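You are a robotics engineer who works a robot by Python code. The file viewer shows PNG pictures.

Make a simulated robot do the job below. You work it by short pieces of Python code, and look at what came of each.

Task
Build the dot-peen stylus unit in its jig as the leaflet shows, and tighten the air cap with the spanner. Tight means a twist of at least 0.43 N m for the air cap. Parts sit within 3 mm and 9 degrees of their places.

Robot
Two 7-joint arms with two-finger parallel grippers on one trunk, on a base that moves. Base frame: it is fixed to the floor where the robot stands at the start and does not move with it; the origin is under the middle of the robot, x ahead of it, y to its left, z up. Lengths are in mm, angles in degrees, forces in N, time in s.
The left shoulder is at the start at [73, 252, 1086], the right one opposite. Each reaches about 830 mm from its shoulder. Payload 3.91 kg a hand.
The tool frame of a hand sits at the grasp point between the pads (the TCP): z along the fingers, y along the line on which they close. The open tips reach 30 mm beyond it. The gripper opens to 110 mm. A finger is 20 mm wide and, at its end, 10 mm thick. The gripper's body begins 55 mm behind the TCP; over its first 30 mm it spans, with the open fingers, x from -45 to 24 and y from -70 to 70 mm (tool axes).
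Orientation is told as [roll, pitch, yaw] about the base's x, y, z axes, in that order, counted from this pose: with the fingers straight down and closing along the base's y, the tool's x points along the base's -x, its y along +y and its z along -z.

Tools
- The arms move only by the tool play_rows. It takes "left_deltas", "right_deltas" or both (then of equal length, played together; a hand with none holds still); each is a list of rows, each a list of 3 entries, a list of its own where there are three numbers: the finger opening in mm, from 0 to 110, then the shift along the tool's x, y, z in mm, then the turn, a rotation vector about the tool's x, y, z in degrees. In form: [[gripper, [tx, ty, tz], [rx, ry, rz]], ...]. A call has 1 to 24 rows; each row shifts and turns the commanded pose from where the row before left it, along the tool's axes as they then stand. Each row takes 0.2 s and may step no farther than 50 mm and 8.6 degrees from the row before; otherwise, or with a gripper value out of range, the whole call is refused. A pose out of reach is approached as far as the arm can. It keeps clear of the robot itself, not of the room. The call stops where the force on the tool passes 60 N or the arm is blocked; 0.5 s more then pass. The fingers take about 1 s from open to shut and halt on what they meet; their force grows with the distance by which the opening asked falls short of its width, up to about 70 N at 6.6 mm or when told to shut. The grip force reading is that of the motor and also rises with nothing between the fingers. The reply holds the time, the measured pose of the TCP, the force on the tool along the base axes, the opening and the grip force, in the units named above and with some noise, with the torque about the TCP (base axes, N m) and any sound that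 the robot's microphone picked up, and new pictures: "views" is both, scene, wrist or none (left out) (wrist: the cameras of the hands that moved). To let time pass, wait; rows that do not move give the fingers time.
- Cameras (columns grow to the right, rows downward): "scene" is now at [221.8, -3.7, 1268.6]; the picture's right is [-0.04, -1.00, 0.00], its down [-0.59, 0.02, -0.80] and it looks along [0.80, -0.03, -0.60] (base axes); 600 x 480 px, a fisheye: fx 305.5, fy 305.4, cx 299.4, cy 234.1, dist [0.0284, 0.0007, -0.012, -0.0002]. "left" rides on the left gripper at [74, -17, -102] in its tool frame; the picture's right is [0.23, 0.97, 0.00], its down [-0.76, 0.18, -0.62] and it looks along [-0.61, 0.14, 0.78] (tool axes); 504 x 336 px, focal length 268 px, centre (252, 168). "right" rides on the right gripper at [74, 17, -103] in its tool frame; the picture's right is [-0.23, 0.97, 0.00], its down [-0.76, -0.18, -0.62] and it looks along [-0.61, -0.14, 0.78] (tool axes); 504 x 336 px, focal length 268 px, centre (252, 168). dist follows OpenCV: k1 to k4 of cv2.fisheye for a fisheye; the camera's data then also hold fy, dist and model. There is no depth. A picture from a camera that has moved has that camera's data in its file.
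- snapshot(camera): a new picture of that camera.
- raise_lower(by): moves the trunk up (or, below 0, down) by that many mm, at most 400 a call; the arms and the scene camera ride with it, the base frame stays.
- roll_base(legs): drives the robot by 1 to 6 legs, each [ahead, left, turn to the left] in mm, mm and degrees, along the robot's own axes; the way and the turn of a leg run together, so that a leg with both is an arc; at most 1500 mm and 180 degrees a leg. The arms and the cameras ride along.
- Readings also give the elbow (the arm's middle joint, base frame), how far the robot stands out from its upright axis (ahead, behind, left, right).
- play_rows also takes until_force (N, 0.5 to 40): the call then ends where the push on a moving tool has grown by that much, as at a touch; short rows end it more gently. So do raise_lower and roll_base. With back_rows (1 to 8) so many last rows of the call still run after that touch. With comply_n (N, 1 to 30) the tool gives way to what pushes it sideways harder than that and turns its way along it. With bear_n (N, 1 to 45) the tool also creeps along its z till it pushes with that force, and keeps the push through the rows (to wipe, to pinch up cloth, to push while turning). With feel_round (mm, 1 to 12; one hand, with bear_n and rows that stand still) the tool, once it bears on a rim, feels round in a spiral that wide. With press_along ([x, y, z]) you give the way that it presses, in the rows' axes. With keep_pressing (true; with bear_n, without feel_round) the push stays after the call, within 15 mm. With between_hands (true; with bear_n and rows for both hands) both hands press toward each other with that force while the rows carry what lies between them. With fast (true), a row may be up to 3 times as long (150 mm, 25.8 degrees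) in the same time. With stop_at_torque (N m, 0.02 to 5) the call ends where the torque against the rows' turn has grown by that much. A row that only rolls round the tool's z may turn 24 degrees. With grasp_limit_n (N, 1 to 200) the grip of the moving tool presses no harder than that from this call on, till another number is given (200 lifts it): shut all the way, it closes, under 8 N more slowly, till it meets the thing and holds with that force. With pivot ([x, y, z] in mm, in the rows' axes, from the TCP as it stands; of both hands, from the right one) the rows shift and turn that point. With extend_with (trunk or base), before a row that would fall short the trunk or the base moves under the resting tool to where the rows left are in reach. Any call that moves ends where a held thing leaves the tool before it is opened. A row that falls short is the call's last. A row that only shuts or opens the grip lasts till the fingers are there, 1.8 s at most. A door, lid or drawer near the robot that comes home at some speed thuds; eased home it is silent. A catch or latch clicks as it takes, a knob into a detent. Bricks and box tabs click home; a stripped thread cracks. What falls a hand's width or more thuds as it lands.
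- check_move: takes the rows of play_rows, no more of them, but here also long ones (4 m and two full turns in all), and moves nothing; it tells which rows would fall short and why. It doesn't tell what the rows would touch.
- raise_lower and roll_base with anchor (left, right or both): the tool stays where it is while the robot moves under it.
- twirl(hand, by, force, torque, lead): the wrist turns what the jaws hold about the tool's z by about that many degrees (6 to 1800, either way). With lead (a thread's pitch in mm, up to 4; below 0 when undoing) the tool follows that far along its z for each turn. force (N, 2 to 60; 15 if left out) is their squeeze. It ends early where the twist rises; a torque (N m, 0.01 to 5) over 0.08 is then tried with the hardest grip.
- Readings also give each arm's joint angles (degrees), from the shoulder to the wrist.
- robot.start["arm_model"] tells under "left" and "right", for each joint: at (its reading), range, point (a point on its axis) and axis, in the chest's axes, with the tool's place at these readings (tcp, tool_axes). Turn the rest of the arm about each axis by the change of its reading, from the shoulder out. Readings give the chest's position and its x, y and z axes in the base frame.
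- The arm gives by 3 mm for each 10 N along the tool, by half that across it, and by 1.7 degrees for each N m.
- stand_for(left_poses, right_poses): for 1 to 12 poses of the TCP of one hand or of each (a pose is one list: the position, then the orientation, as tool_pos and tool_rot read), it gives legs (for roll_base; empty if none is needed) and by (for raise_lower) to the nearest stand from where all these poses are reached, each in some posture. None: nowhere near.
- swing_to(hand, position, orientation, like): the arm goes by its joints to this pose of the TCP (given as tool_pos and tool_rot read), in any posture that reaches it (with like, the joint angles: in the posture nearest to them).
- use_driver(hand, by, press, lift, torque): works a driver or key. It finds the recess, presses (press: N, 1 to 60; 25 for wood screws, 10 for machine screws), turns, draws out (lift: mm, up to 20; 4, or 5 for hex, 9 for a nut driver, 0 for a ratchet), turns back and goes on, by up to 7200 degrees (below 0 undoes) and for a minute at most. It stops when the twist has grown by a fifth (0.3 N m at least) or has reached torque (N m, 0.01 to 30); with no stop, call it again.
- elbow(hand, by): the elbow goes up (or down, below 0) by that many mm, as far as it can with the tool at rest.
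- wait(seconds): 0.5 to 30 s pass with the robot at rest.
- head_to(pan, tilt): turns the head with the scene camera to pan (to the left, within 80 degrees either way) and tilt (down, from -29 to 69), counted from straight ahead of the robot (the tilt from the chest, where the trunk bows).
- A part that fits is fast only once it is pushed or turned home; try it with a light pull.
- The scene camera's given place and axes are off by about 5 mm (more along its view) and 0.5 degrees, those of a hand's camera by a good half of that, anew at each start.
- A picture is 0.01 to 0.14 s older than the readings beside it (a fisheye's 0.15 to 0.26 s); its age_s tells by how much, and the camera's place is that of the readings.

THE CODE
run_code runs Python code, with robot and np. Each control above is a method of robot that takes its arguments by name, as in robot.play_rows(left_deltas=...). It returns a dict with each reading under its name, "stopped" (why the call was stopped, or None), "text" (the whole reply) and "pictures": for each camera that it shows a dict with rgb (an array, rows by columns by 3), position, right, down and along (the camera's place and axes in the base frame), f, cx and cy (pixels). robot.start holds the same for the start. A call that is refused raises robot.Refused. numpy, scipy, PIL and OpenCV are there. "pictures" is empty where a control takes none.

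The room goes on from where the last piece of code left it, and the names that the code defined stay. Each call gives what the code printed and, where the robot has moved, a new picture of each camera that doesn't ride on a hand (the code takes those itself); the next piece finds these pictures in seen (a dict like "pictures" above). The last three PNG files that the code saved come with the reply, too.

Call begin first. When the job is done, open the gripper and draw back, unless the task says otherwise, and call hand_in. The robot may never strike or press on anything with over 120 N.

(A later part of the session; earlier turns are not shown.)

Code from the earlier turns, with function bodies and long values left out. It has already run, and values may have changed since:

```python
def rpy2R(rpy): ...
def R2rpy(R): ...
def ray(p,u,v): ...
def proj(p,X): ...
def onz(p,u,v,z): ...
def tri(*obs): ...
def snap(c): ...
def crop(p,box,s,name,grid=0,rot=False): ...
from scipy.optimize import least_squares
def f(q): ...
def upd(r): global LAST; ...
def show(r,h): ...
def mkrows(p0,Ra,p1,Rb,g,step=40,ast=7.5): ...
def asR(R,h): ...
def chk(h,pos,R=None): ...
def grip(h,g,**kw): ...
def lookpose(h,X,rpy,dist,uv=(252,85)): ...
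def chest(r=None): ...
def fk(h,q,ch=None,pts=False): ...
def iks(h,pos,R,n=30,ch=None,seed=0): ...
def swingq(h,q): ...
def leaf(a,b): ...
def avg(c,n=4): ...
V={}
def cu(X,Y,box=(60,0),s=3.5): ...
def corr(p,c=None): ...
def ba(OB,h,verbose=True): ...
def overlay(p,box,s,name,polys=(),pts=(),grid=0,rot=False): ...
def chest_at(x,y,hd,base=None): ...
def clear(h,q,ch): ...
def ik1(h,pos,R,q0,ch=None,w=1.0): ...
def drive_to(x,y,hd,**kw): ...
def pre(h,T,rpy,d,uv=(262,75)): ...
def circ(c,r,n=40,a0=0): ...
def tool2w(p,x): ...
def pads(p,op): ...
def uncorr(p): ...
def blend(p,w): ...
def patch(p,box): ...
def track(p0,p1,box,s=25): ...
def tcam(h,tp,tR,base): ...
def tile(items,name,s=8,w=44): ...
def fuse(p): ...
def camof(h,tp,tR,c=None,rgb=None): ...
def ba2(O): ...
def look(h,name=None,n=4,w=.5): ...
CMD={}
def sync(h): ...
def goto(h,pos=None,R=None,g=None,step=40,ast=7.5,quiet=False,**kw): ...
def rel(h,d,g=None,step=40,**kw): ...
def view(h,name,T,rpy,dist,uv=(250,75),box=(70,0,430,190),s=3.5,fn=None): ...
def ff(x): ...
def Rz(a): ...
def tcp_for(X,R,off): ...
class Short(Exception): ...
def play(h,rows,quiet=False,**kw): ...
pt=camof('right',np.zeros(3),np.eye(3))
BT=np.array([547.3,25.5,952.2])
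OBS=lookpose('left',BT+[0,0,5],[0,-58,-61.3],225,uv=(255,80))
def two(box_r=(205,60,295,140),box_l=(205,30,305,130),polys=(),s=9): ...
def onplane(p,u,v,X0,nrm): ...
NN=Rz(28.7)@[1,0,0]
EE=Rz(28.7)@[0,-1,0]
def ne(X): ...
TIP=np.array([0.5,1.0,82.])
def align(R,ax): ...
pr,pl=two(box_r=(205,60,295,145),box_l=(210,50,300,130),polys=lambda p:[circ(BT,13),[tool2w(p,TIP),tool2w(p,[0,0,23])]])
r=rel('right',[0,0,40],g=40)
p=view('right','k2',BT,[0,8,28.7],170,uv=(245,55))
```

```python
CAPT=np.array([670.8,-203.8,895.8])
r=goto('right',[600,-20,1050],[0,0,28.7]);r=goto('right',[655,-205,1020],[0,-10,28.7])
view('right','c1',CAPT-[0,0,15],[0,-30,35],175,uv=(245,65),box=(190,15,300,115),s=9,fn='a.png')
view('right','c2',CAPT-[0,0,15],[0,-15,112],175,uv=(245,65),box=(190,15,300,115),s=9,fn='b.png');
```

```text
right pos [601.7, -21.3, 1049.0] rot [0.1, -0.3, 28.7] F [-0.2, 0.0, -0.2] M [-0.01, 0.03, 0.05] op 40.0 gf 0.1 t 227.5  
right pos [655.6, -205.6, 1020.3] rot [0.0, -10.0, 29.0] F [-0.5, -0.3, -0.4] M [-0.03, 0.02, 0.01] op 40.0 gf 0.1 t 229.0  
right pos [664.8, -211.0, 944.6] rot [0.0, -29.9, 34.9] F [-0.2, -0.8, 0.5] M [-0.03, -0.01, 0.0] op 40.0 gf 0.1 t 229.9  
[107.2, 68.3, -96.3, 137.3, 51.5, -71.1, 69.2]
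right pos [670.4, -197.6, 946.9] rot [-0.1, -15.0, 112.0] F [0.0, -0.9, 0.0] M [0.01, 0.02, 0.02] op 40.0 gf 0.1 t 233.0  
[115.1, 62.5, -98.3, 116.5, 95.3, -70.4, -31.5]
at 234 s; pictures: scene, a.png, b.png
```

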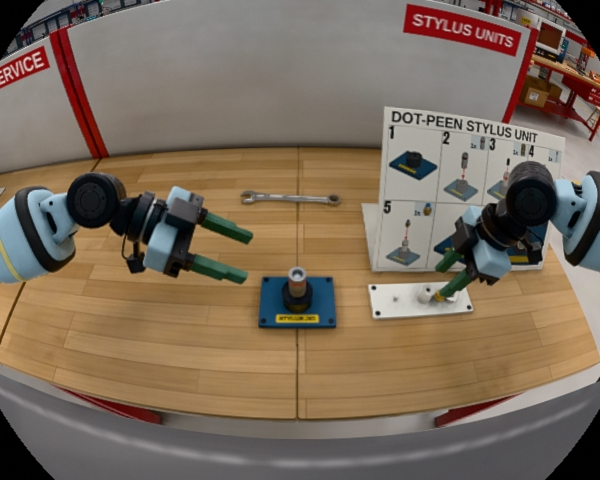

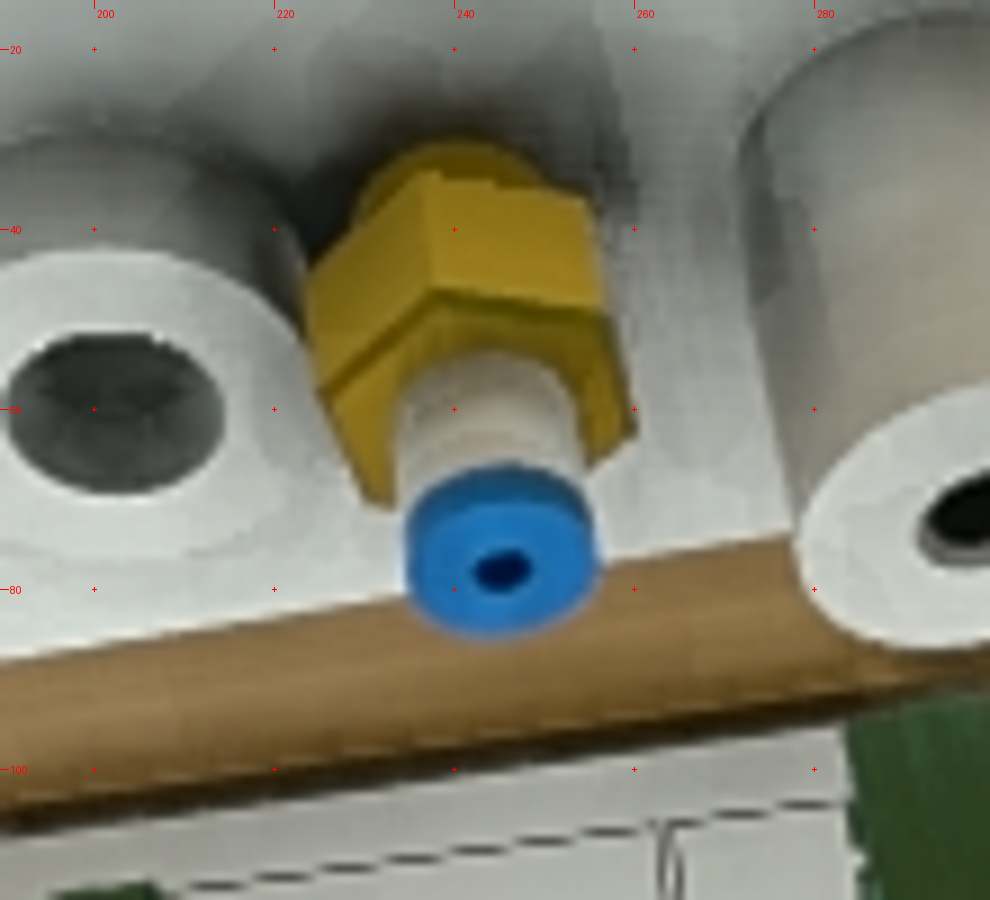

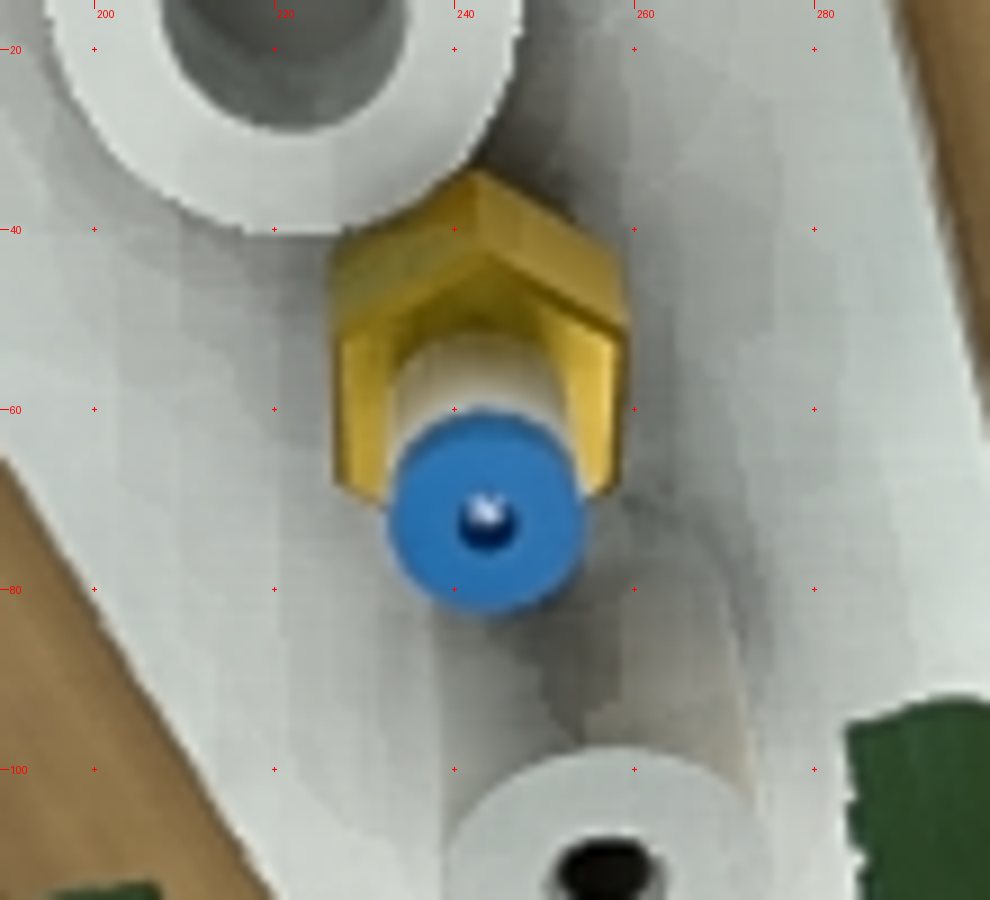

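```python
X,e_=tri((V['c1'],245.3,77.8),(V['c2'],243.7,72.5));print(X,e_)
# (view, vertex k, level, u, v): vertex angle a0+60k ; level 0 bottom,1 top
obs=[('c1',4,0,223.5,45),('c1',3,0,236.5,33.5),('c1',2,0,254.7,37),('c1',4,1,224.8,57.8),('c1',3,1,238,46.3),('c1',2,1,257,49.5),('c1',1,1,260.3,62),
('c2',4,0,242.3,33),('c2',3,0,258.3,43),('c2',5,0,226.2,43),('c2',3,1,259.6,51),('c2',5,1,226.3,51),('c2',4,1,242.7,41.3),('c2',2,1,258.7,68.5),('c2',0,1,226.5,68.5)]
def ff(x):
    res=[x[6:]/.5]
    for v,k,l,u,w in obs:
        a=np.radians(x[3]+60*k);P=np.array([x[0]+x[2]*np.cos(a),x[1]+x[2]*np.sin(a),x[4+l]])+(x[6:] if v=='c2' else -x[6:])
        res.append((proj(V[v],P)-[u,w])/.4)
    return np.concatenate(res)
s=least_squares(ff,[670.8,-203.8,11,50,874,884,0,0,0]);print(s.x,s.fun)
cx_,cy_,rh,a0,zb,ztp=s.x[:6]
overlay(V['c1'],(205,15,285,95),10,'a.png',polys=[circ([cx_,cy_,zb],rh,6,a0),circ([cx_,cy_,ztp],rh,6,a0),circ([cx_,cy_,866.6],6.5),circ([cx_,cy_,X[2]],6)])
```

```text
[ 670.94 -203.86  895.52] [0.05, 0.05]
[ 671.05 -203.76   10.93   36.7   873.65  882.86   -0.16   -0.27    0.41] [-0.31 -0.55  0.82 -0.53  1.45 -0.51  0.27  0.4  -0.9  -0.39  0.    0.04
 -0.49 -0.1  -1.46  1.08  1.41  0.14  0.91 -0.34 -0.62 -0.28 -1.33 -0.32
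  0.6  -0.11  0.07  1.07  1.26 -1.15 -0.5   0.81 -0.62]
at 234 s; pictures: a.png
```

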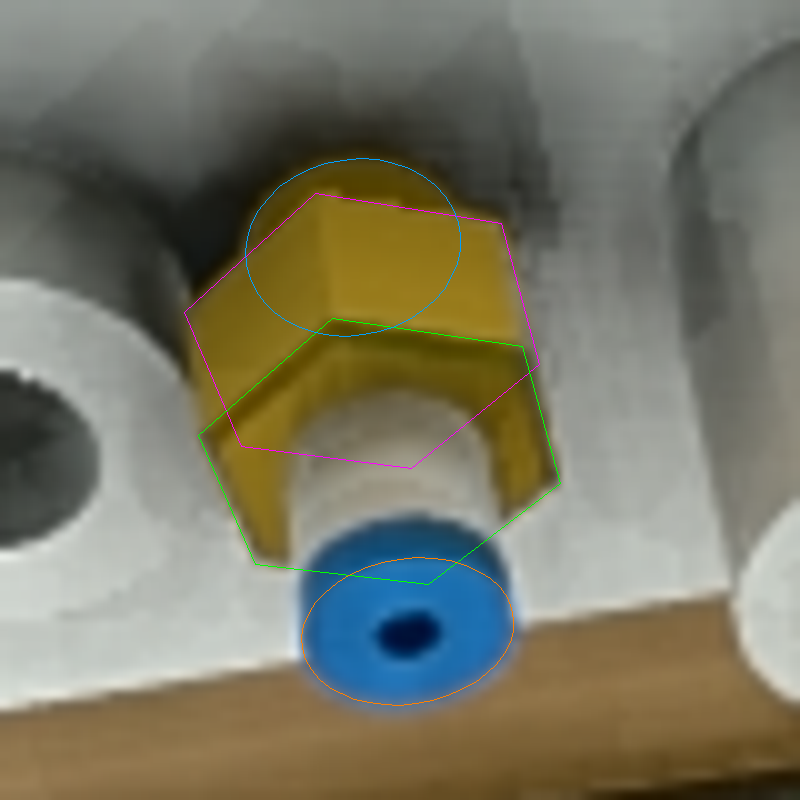

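```python
CC=np.array([671.0,-203.8,877.2]);Rc=rpy2R([0,0,96.7])
r=goto('right',CC+[0,0,70],Rc,g=29)
p=look('right');print(p['tp']-CMD['right'][0]);CMD['right']=((CMD['right'][0]+p['tp'])/2,CMD['right'][1])
r=goto('right',CC+[0,0,30],Rc,step=6,until_force=3)
p=look('right','c3');overlay(p,(195,70,305,160),9,'b.png',polys=[circ([cx_,cy_,zb],rh,6,a0),circ([cx_,cy_,ztp],rh,6,a0),circ([cx_,cy_,X[2]],6)],grid=10);print(p['tp'],CC)
```

```text
right pos [672.6, -203.3, 946.5] rot [-0.1, -0.2, 96.4] F [-0.3, -0.6, -1.1] M [-0.01, -0.01, -0.01] op 30.9 gf 0.1 t 234.6  
[ 1.52  0.37 -0.62]
right pos [671.0, -203.5, 906.7] rot [0.2, 0.0, 96.6] F [0.0, -0.1, 0.9] M [0.02, 0.03, -0.03] op 28.8 gf 0.1 t 237.1  
[ 671.22 -203.55  906.8 ] [ 671.  -203.8  877.2]
at 238 s; pictures: scene, b.png
```

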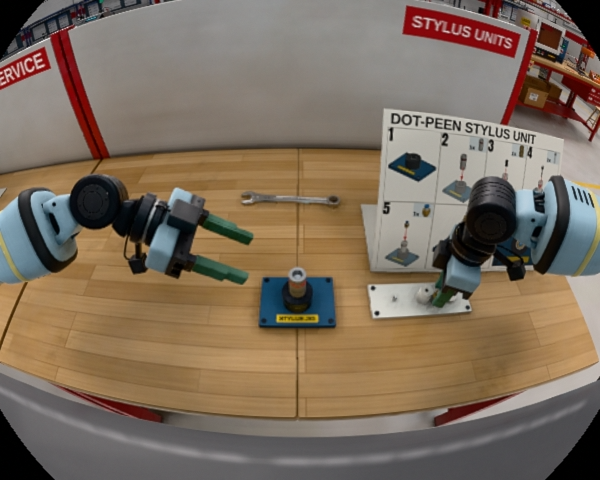

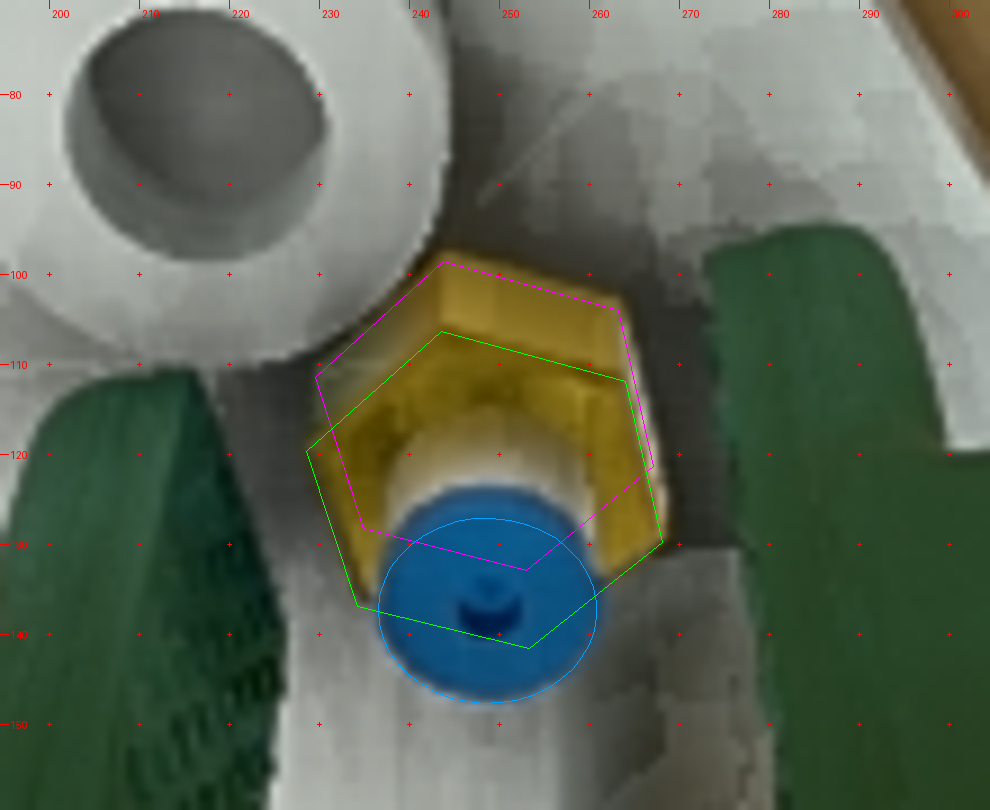

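```python
o=onz(pt,249,136.4,11.3);print(o, p['tR'].T@(np.array([cx_,cy_,zb])-p['tp']))
r=play('right',[[29,[o[0],o[1],0],[0,0,0]]])
p=look('right');crop(p,(195,70,305,160),9,'a.png',grid=10)
r=grip('right',0,grasp_limit_n=25)
p=look('right','c4');Ts=(p['tp'].copy(),p['tR'].copy());print(Ts[0])
r=rel('right',[0,0,40],step=4,until_force=5)
p=look('right','c5')
def capt(c=(0,0),zb=33.2,a=0): return [circ([c[0],c[1],zb],10.95,6,a),circ([c[0],c[1],zb-9.2],10.95,6,a),circ([c[0],c[1],zb-21.9],6)]
pt['rgb']=p['rgb'];overlay(pt,(195,70,305,160),9,'b.png',polys=capt(),grid=10)
```

```text
[ 0.86  0.48 11.3 ] [ 0.21  0.11 33.15]
right pos [671.2, -205.9, 905.6] rot [0.2, -0.1, 96.5] F [-0.2, 0.4, 0.3] M [0.0, -0.01, -0.01] op 28.8 gf 0.0 t 238.1  
right pos [671.2, -205.8, 905.4] rot [0.2, 0.0, 96.6] F [-0.5, -0.3, -0.1] M [0.0, 0.02, 0.02] op 18.3 gf 20.6 t 239.9  
[ 670.43 -205.64  905.75]
right pos [670.8, -205.5, 946.2] rot [0.2, -0.1, 96.6] F [0.4, 0.3, -0.8] M [0.0, 0.04, 0.0] op 18.3 gf 20.5 t 242.8
at 243 s; pictures: scene, a.png, b.png
```

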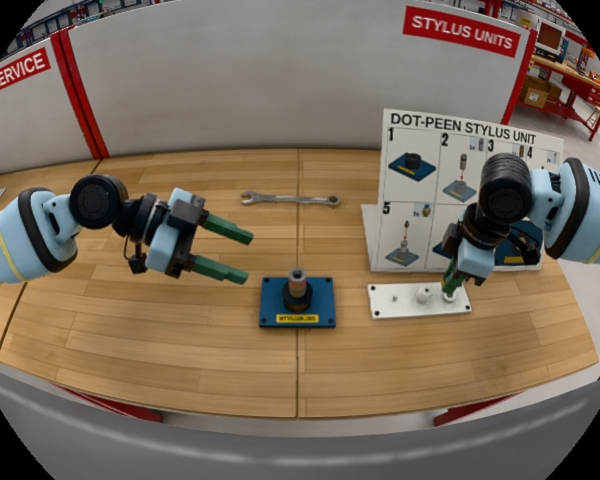

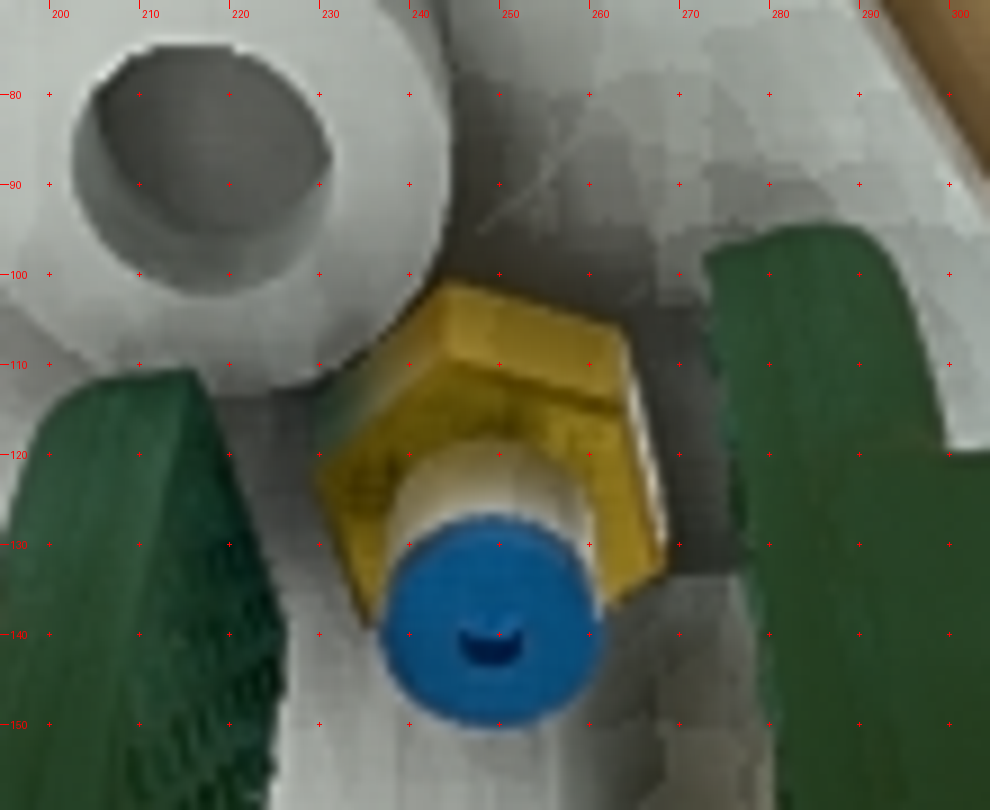

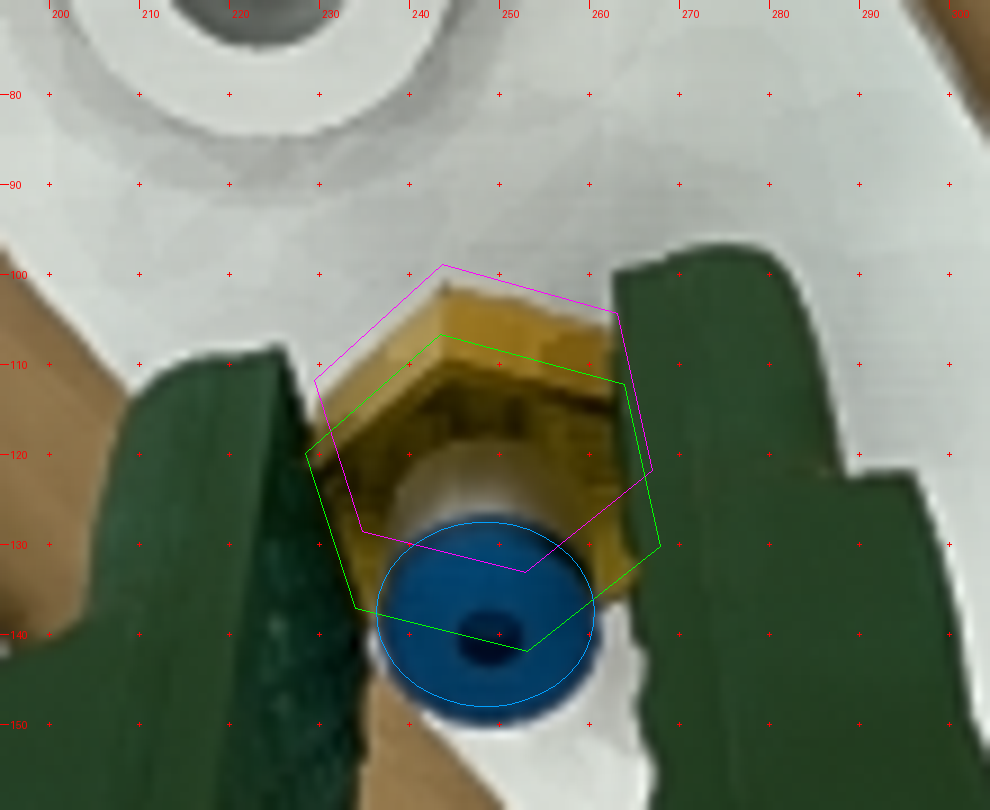

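```python
CB=np.array([-0.7,0.2,39.2]) # stub's lower end in the tool frame
BT=np.array([547.4,25.8,952.2])
r=goto('left',OBS+Rz(-61.3)@[-25,0,0]+[0,0,-4])
r=goto('right',[660,-190,1040])
r=goto('right',tcp_for(BT+[0,0,60],Rc,CB),Rc)
Rc2=rpy2R([0,0,208.7])
r=goto('right',tcp_for(BT+[0,0,60],Rc2,CB),Rc2);print(r['right_joint angles'])
r=goto('right',tcp_for(BT+[0,0,8],Rc2,CB),Rc2,step=10,until_force=3)
pr,pl=two(box_r=(205,60,295,155),box_l=(220,50,300,120),s=10,polys=lambda p:[circ(BT,13),circ(BT,8),circ(tool2w(p,CB),7)]);print(pr['tp'],LAST['right_wrist_force'])
```

```text
left pos [488.4, 128.6, 1008.1] rot [-0.1, -58.2, -61.2] F [0.5, 0.2, 0.3] M [0.01, 0.03, 0.03] op 59.6 gf 0.1 t 243.9  
right pos [662.0, -191.0, 1040.5] rot [0.2, 0.0, 96.6] F [0.9, 0.7, 0.4] M [-0.03, 0.01, -0.02] op 18.3 gf 20.1 t 244.9  
right pos [548.8, 23.8, 1051.1] rot [0.2, 0.0, 96.5] F [0.8, -0.7, -1.0] M [0.02, 0.02, 0.0] op 18.3 gf 20.1 t 246.9  
right pos [548.0, 25.2, 1051.6] rot [0.2, 0.0, -151.2] F [-0.7, -0.4, -0.4] M [0.01, 0.02, -0.02] op 18.3 gf 20.3 t 250.4  
[121.8, 13.6, -87.3, 97.5, 98.7, -93.6, -96.4]
right pos [548.8, 27.6, 999.0] rot [0.2, 0.0, -151.3] F [0.1, -0.4, -1.3] M [0.0, 0.03, -0.01] op 18.3 gf 20.3 t 252.8  
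[548.45  27.15 999.07] [0.3, 0.1, -1.4]
at 254 s; pictures: scene, a.png, b.png
```

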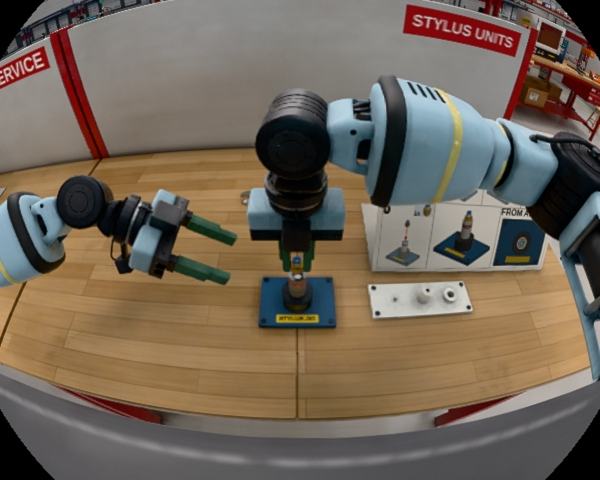

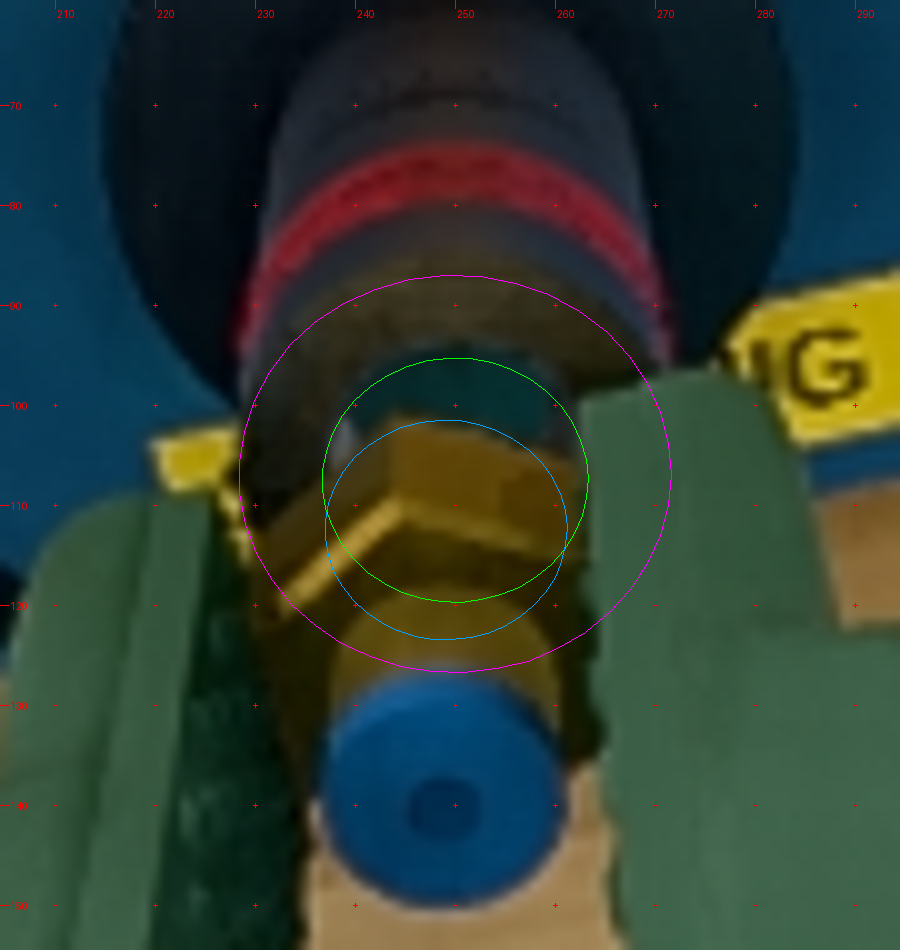

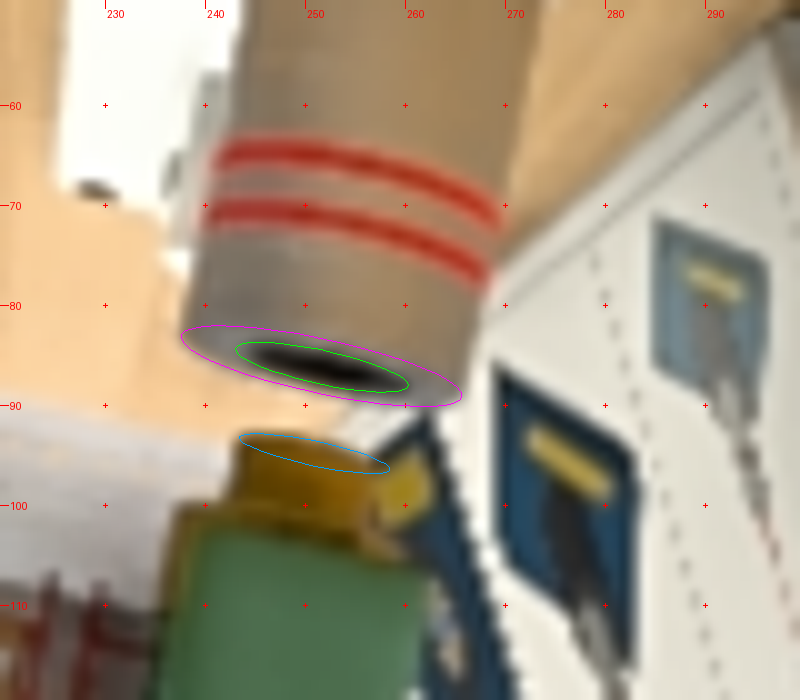

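```python
r=rel('right',EE*.4)
r=rel('right',[0,0,-16],step=1,until_force=4)
pr,pl=two(box_r=(205,60,295,155),box_l=(220,50,300,120),s=10,polys=lambda p:[circ(BT,13),circ(tool2w(p,CB),7)]);print(pr['tp'],tool2w(pr,CB),LAST['right_wrist_force'])
```

```text
right pos [548.9, 27.6, 999.5] rot [0.2, 0.0, -151.3] F [0.5, -0.3, -1.2] M [0.02, -0.04, -0.01] op 18.3 gf 20.3 t 254.1  
right pos [547.9, 25.9, 990.2] rot [0.2, 0.0, -151.3] F [-0.9, 0.0, -0.3] M [-0.03, -0.01, 0.03] op 18.3 gf 20.3 t 257.2 STOP: stopped in row 13 (right hand): the force on the tool changed by as much as was asked; the commanded pose now lies on the row's line, as far along as the tool got
[548.41  26.27 990.51] [547.91  25.66 951.31] [0.1, -0.5, -0.5]
at 258 s; pictures: scene, a.png, b.png
```

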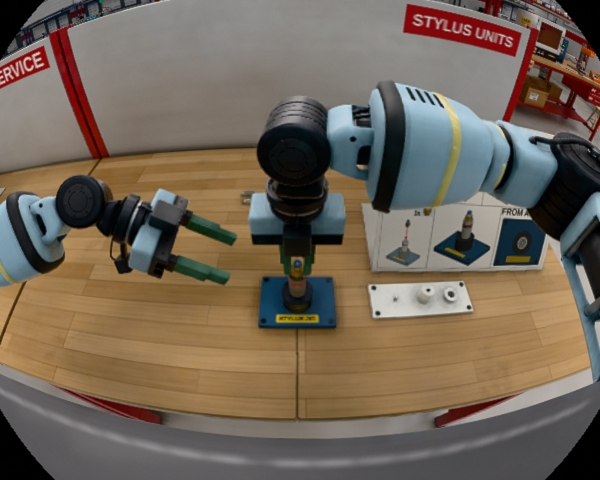

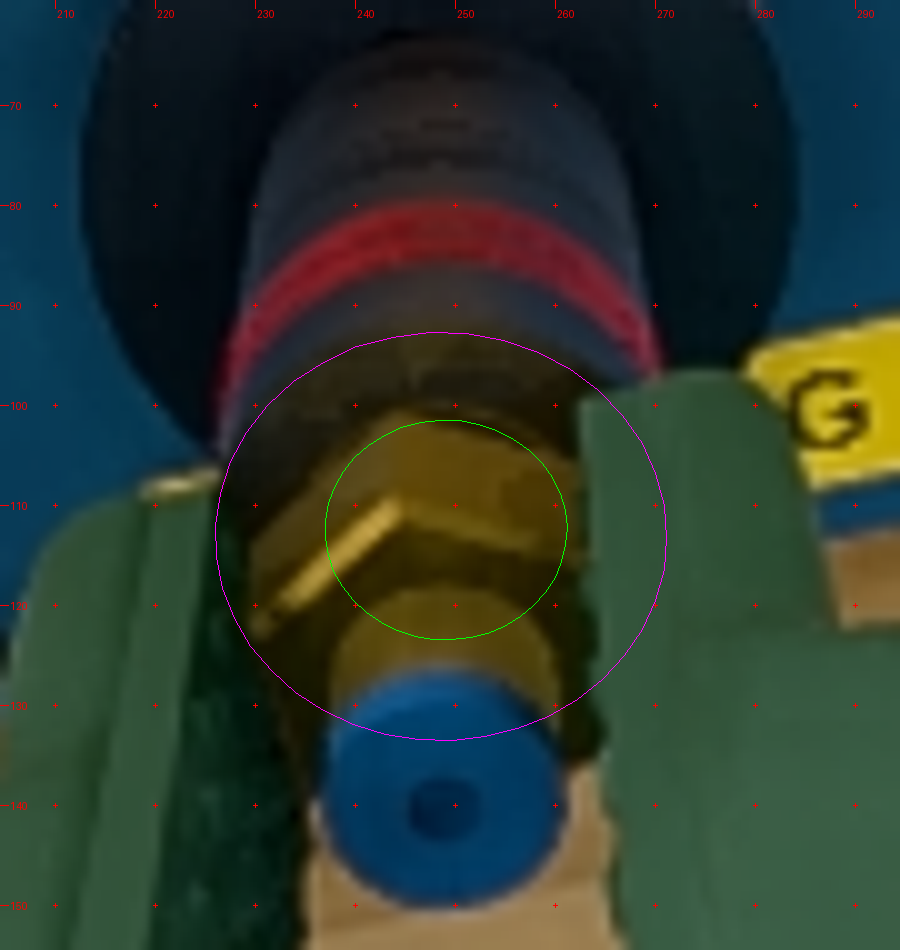

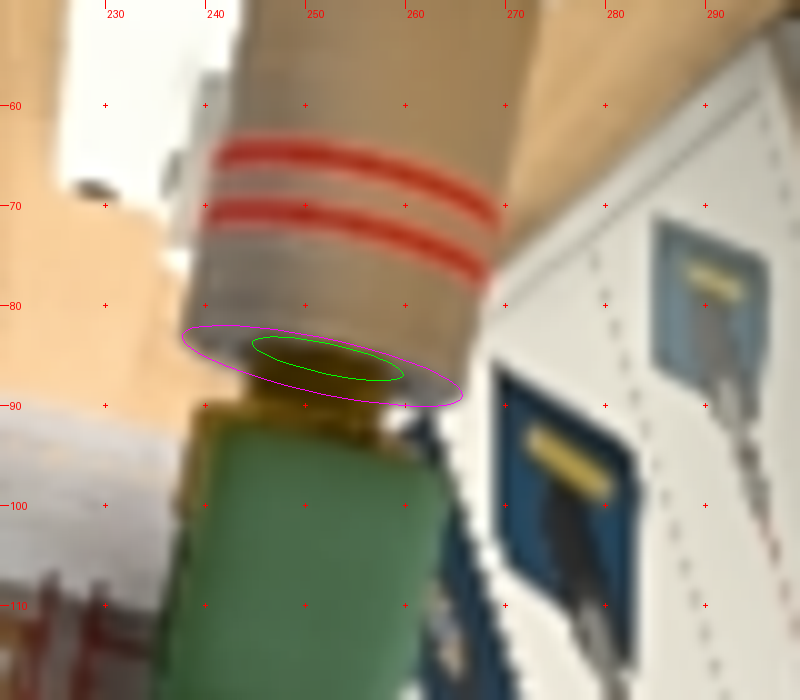

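```python
def screw(deg,stp=10,bear=5,tq=.15):
    n=int(round(deg/stp))
    r=play('right',[[0,[0,0,0],[0,0,stp]]]*n,bear_n=bear,stop_at_torque=tq,pivot=[CB[0],CB[1],30]);print('  q7',r['right_joint angles'][6],[l for l in r['text'].split('\n') if not l.startswith(('left_','right_','clock','trunk','robot x','stands','chest','head'))])
    return r
r=screw(90)
pr,pl=two(box_r=(205,60,295,155),box_l=(220,50,300,120),s=10,polys=lambda p:[circ(BT,13)]);print(pr['tp'],tool2w(pr,CB),LAST['right_wrist_force'],LAST['right_moment'])
```

```text
right pos [548.9, 25.8, 990.9] rot [0.2, 0.0, 118.6] F [-2.1, -1.2, 4.0] M [-0.06, 0.07, 0.02] op 18.3 gf 20.6 t 260.4  
  q7 -5.7 ["right joints allow a turn about the tool's z of: [180.0, -160.0]"]
[548.52  25.41 990.79] [547.89  25.88 951.59] [-1.4, -1.4, 5.2] [-0.07, 0.08, 0.04]
at 261 s; pictures: scene, a.png, b.png
```

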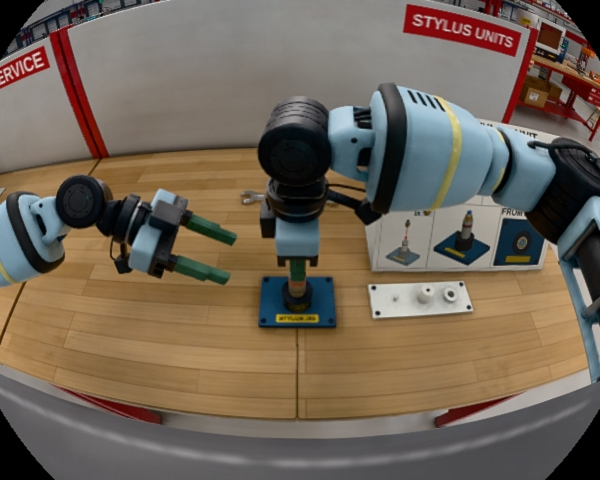

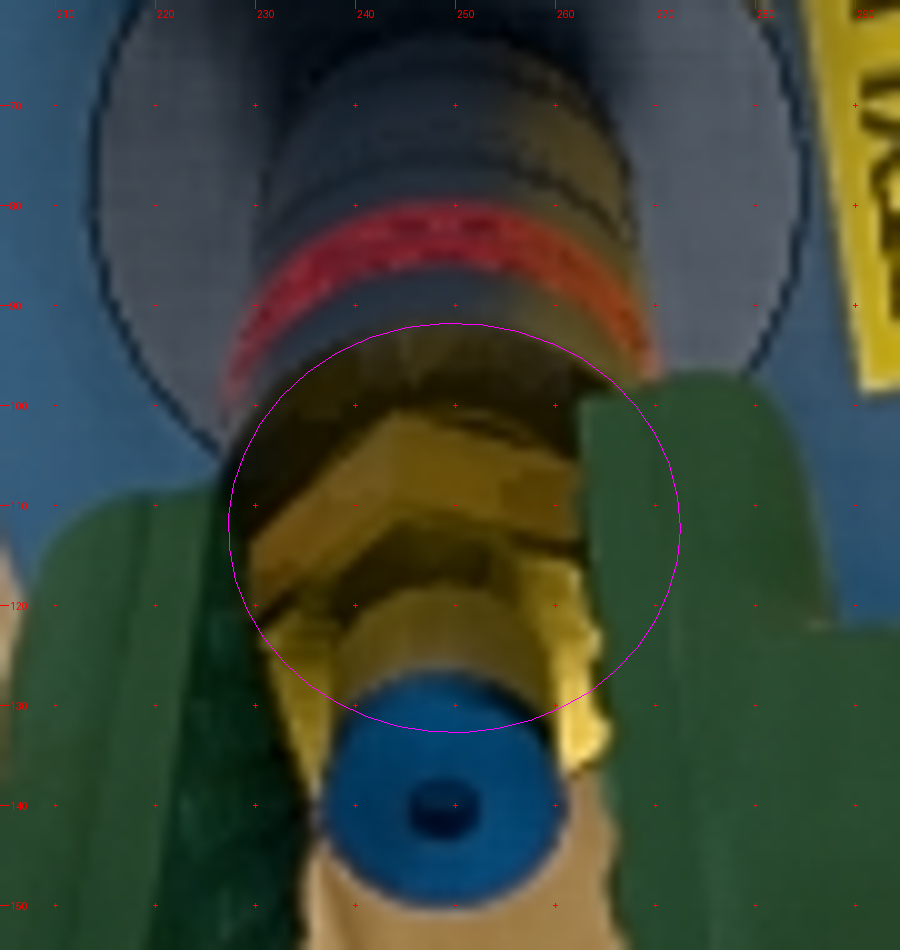

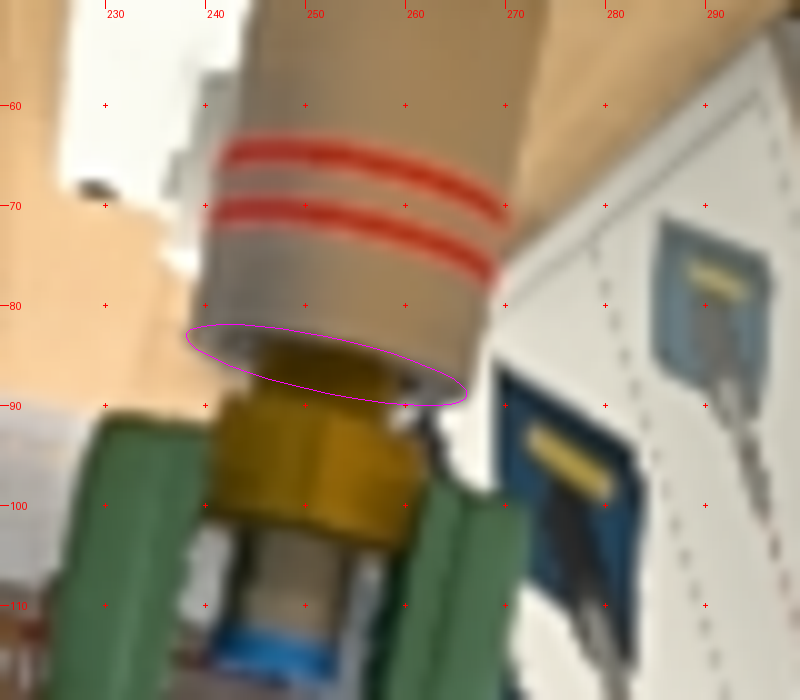

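```python
r=screw(150)
pr,pl=two(box_r=(205,60,295,155),box_l=(220,50,300,120),s=10,polys=lambda p:[circ(BT,13)]);print(pr['tp'],tool2w(pr,CB),LAST['right_wrist_force'],LAST['right_moment'])
```

```text
right pos [547.1, 25.2, 988.9] rot [0.2, 0.5, -31.1] F [-3.1, -0.2, 4.6] M [-0.05, 0.09, 0.01] op 18.3 gf 19.9 t 264.9  
  q7 144.4 ["right joints allow a turn about the tool's z of: [20.0, -310.0]"]
[547.09  25.45 989.01] [547.55  25.51 949.81] [-1.3, 0.4, 4.5] [-0.05, 0.09, 0.01]
at 266 s; pictures: scene, a.png, b.png
```

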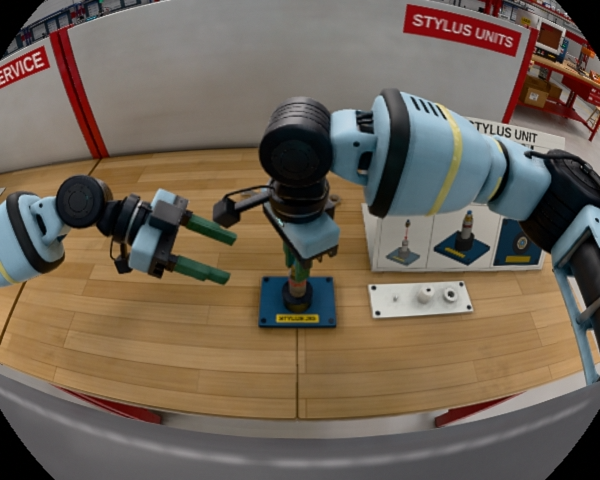

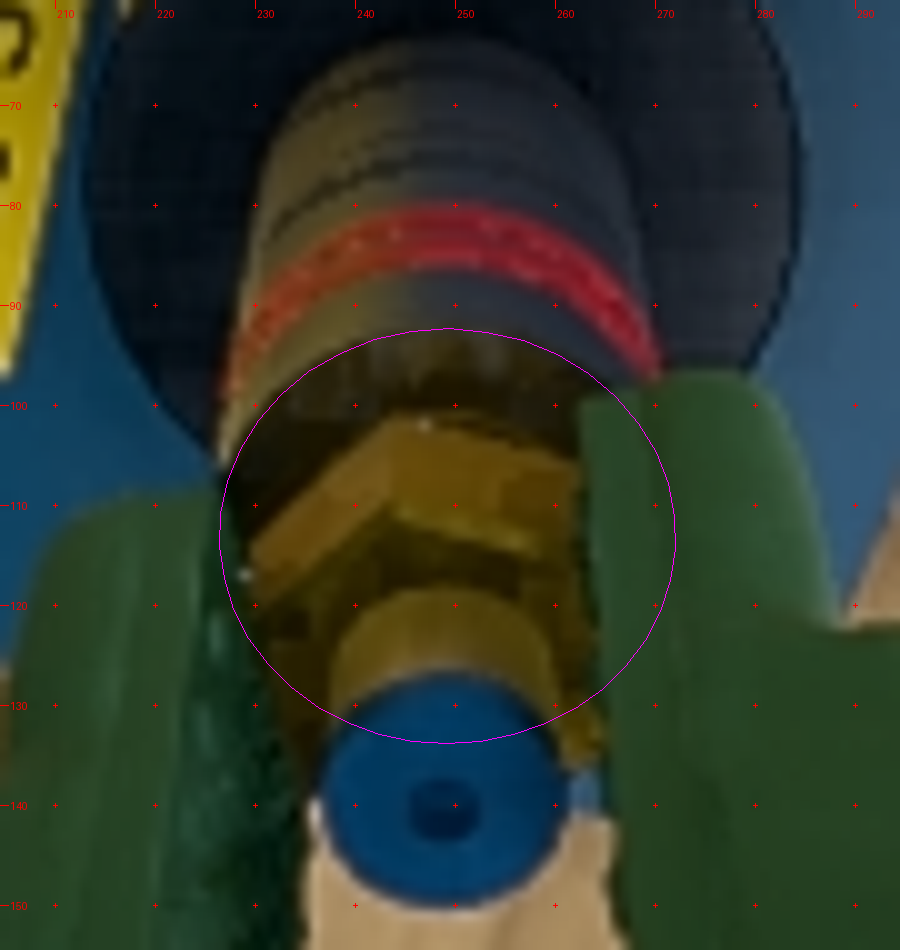

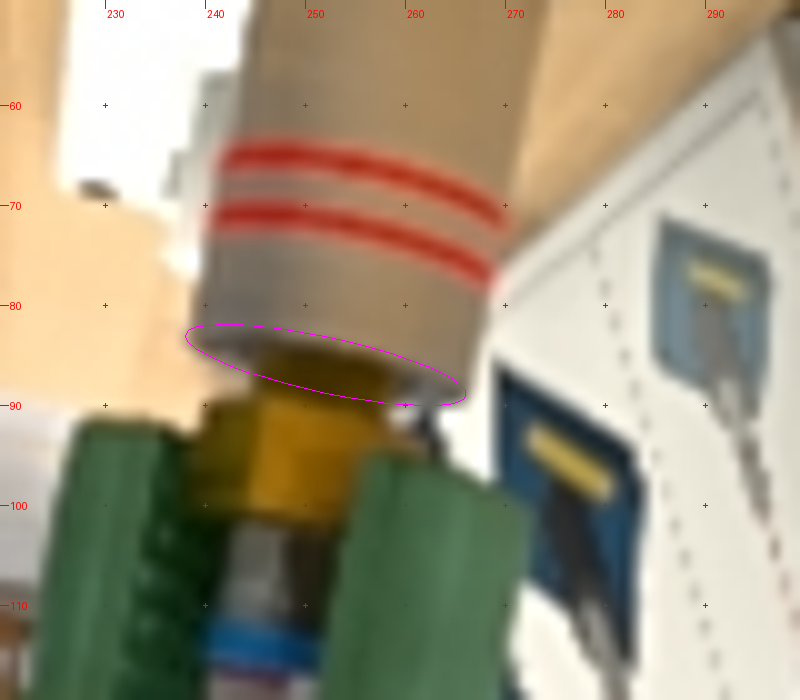

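```python
PL0=pl
r=grip('right',31)
sync('right');print(CMD['right'][0],R2rpy(CMD['right'][1]))
yaw=R2rpy(CMD['right'][1])[2]
AX=np.array([547.3,25.7,0])
r=goto('right',[AX[0],AX[1],990.5],[0,0,yaw])
r=play('right',[[31,[0,0,0],[0,0,-20]]]*15);print(r['right_joint angles'])
pr,pl=two(box_r=(205,60,295,155),box_l=(220,50,300,120),s=10,polys=lambda p:[circ(BT,13)]);print(pr['tp'])
print(track(PL0,pl,(241,108,253,119),6),track(PL0,pl,(238,60,272,80),6))
```

```text
right pos [547.3, 25.2, 989.0] rot [0.0, 0.5, -31.3] F [-0.4, -0.5, -0.2] M [-0.01, 0.02, 0.01] op 30.9 gf 0.1 t 266.9  
[547.24  25.75 989.64] [  0.     0.57 -31.3 ]
right pos [548.4, 25.3, 988.9] rot [-0.1, -0.5, -31.2] F [0.5, 0.1, 0.4] M [-0.03, 0.02, -0.01] op 30.9 gf 0.0 t 268.1  
right pos [548.6, 27.3, 988.0] rot [0.4, -0.1, -91.1] F [-0.5, -0.2, 0.2] M [0.0, 0.01, -0.03] op 30.9 gf 0.1 t 271.5  
[113.0, 13.7, -87.9, 98.9, 89.6, -92.4, -155.5]
[548.47  26.65 988.31]
[-5.68 -2.52] [-0.66 -0.33]
at 272 s; pictures: scene, a.png, b.png
```

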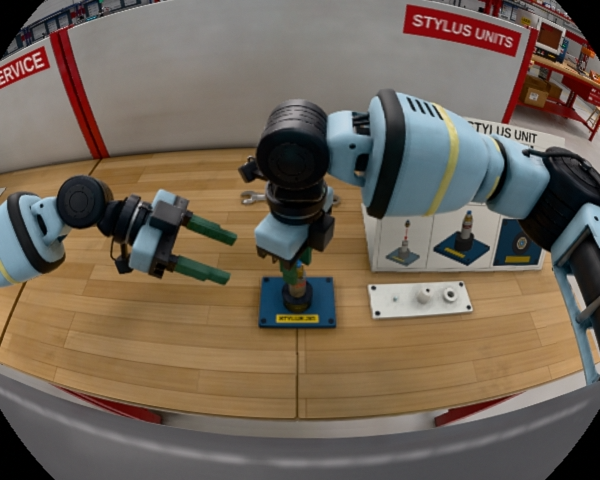

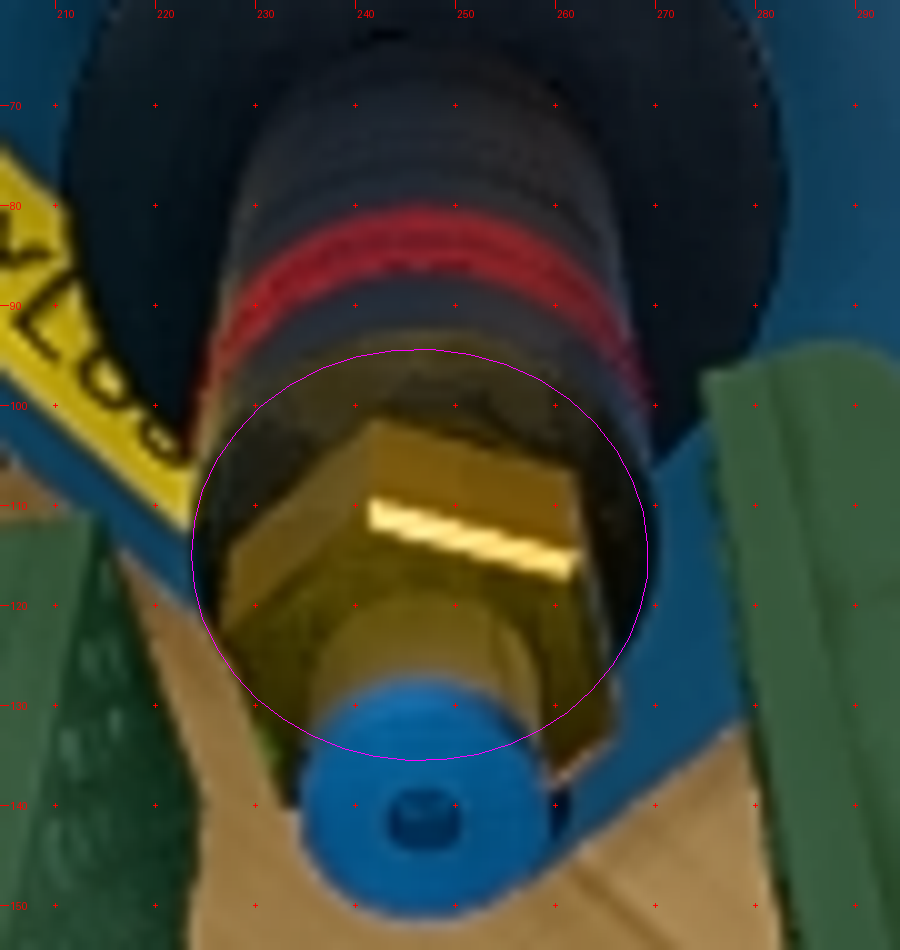

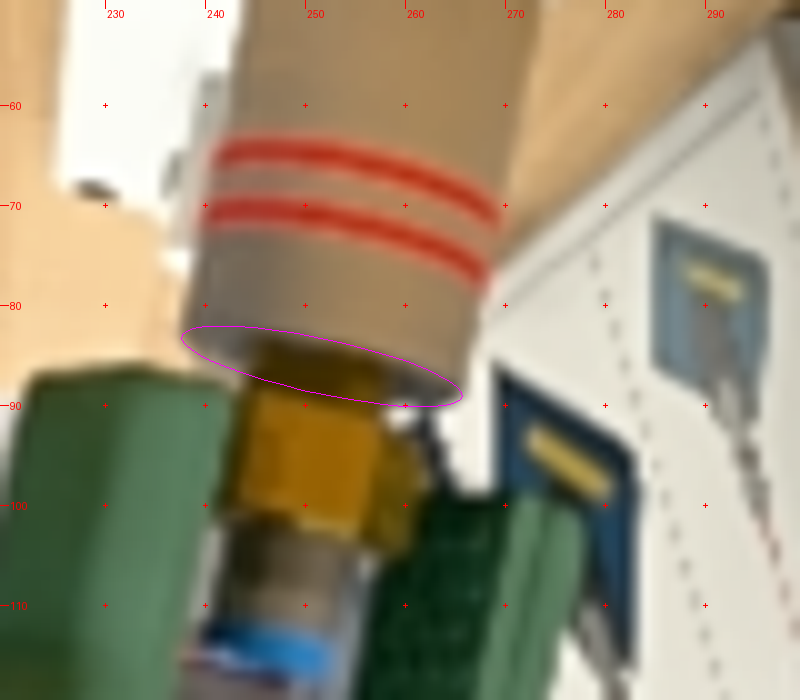

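```python
r=play('right',[[31,[-.5,-.7,-1.8],[0,0,0]]])
p=look('right');crop(p,(205,60,295,155),10,'c.png',grid=10)
r=grip('right',0,grasp_limit_n=25)
CB=np.array([-0.2,0.1,39.2])
r=screw(300,stp=15)
pr,pl=two(box_r=(205,60,295,155),box_l=(220,50,300,120),s=10,polys=lambda p:[circ(BT,13)]);print(pr['tp'],LAST['right_wrist_force'],LAST['right_moment'])
```

```text
right pos [546.6, 25.8, 988.9] rot [0.3, -0.2, -91.4] F [0.7, -0.4, -0.3] M [0.02, 0.02, -0.01] op 30.9 gf 0.1 t 272.8  
right pos [546.6, 25.7, 988.9] rot [0.3, -0.2, -91.4] F [-0.7, -0.1, 0.3] M [-0.03, 0.01, 0.01] op 18.0 gf 20.7 t 274.9  
right pos [546.4, 26.4, 988.0] rot [0.0, -0.6, -31.6] F [-0.2, 0.1, 4.3] M [0.03, 0.07, 0.01] op 18.0 gf 20.7 t 279.4  
  q7 143.8 ["right joints allow a turn about the tool's z of: [30.0, -310.0]"]
[545.99  26.34 988.17] [0.7, -1.0, 2.7] [0.0, 0.1, 0.02]
at 280 s; pictures: scene, c.png, a.png, b.png
```

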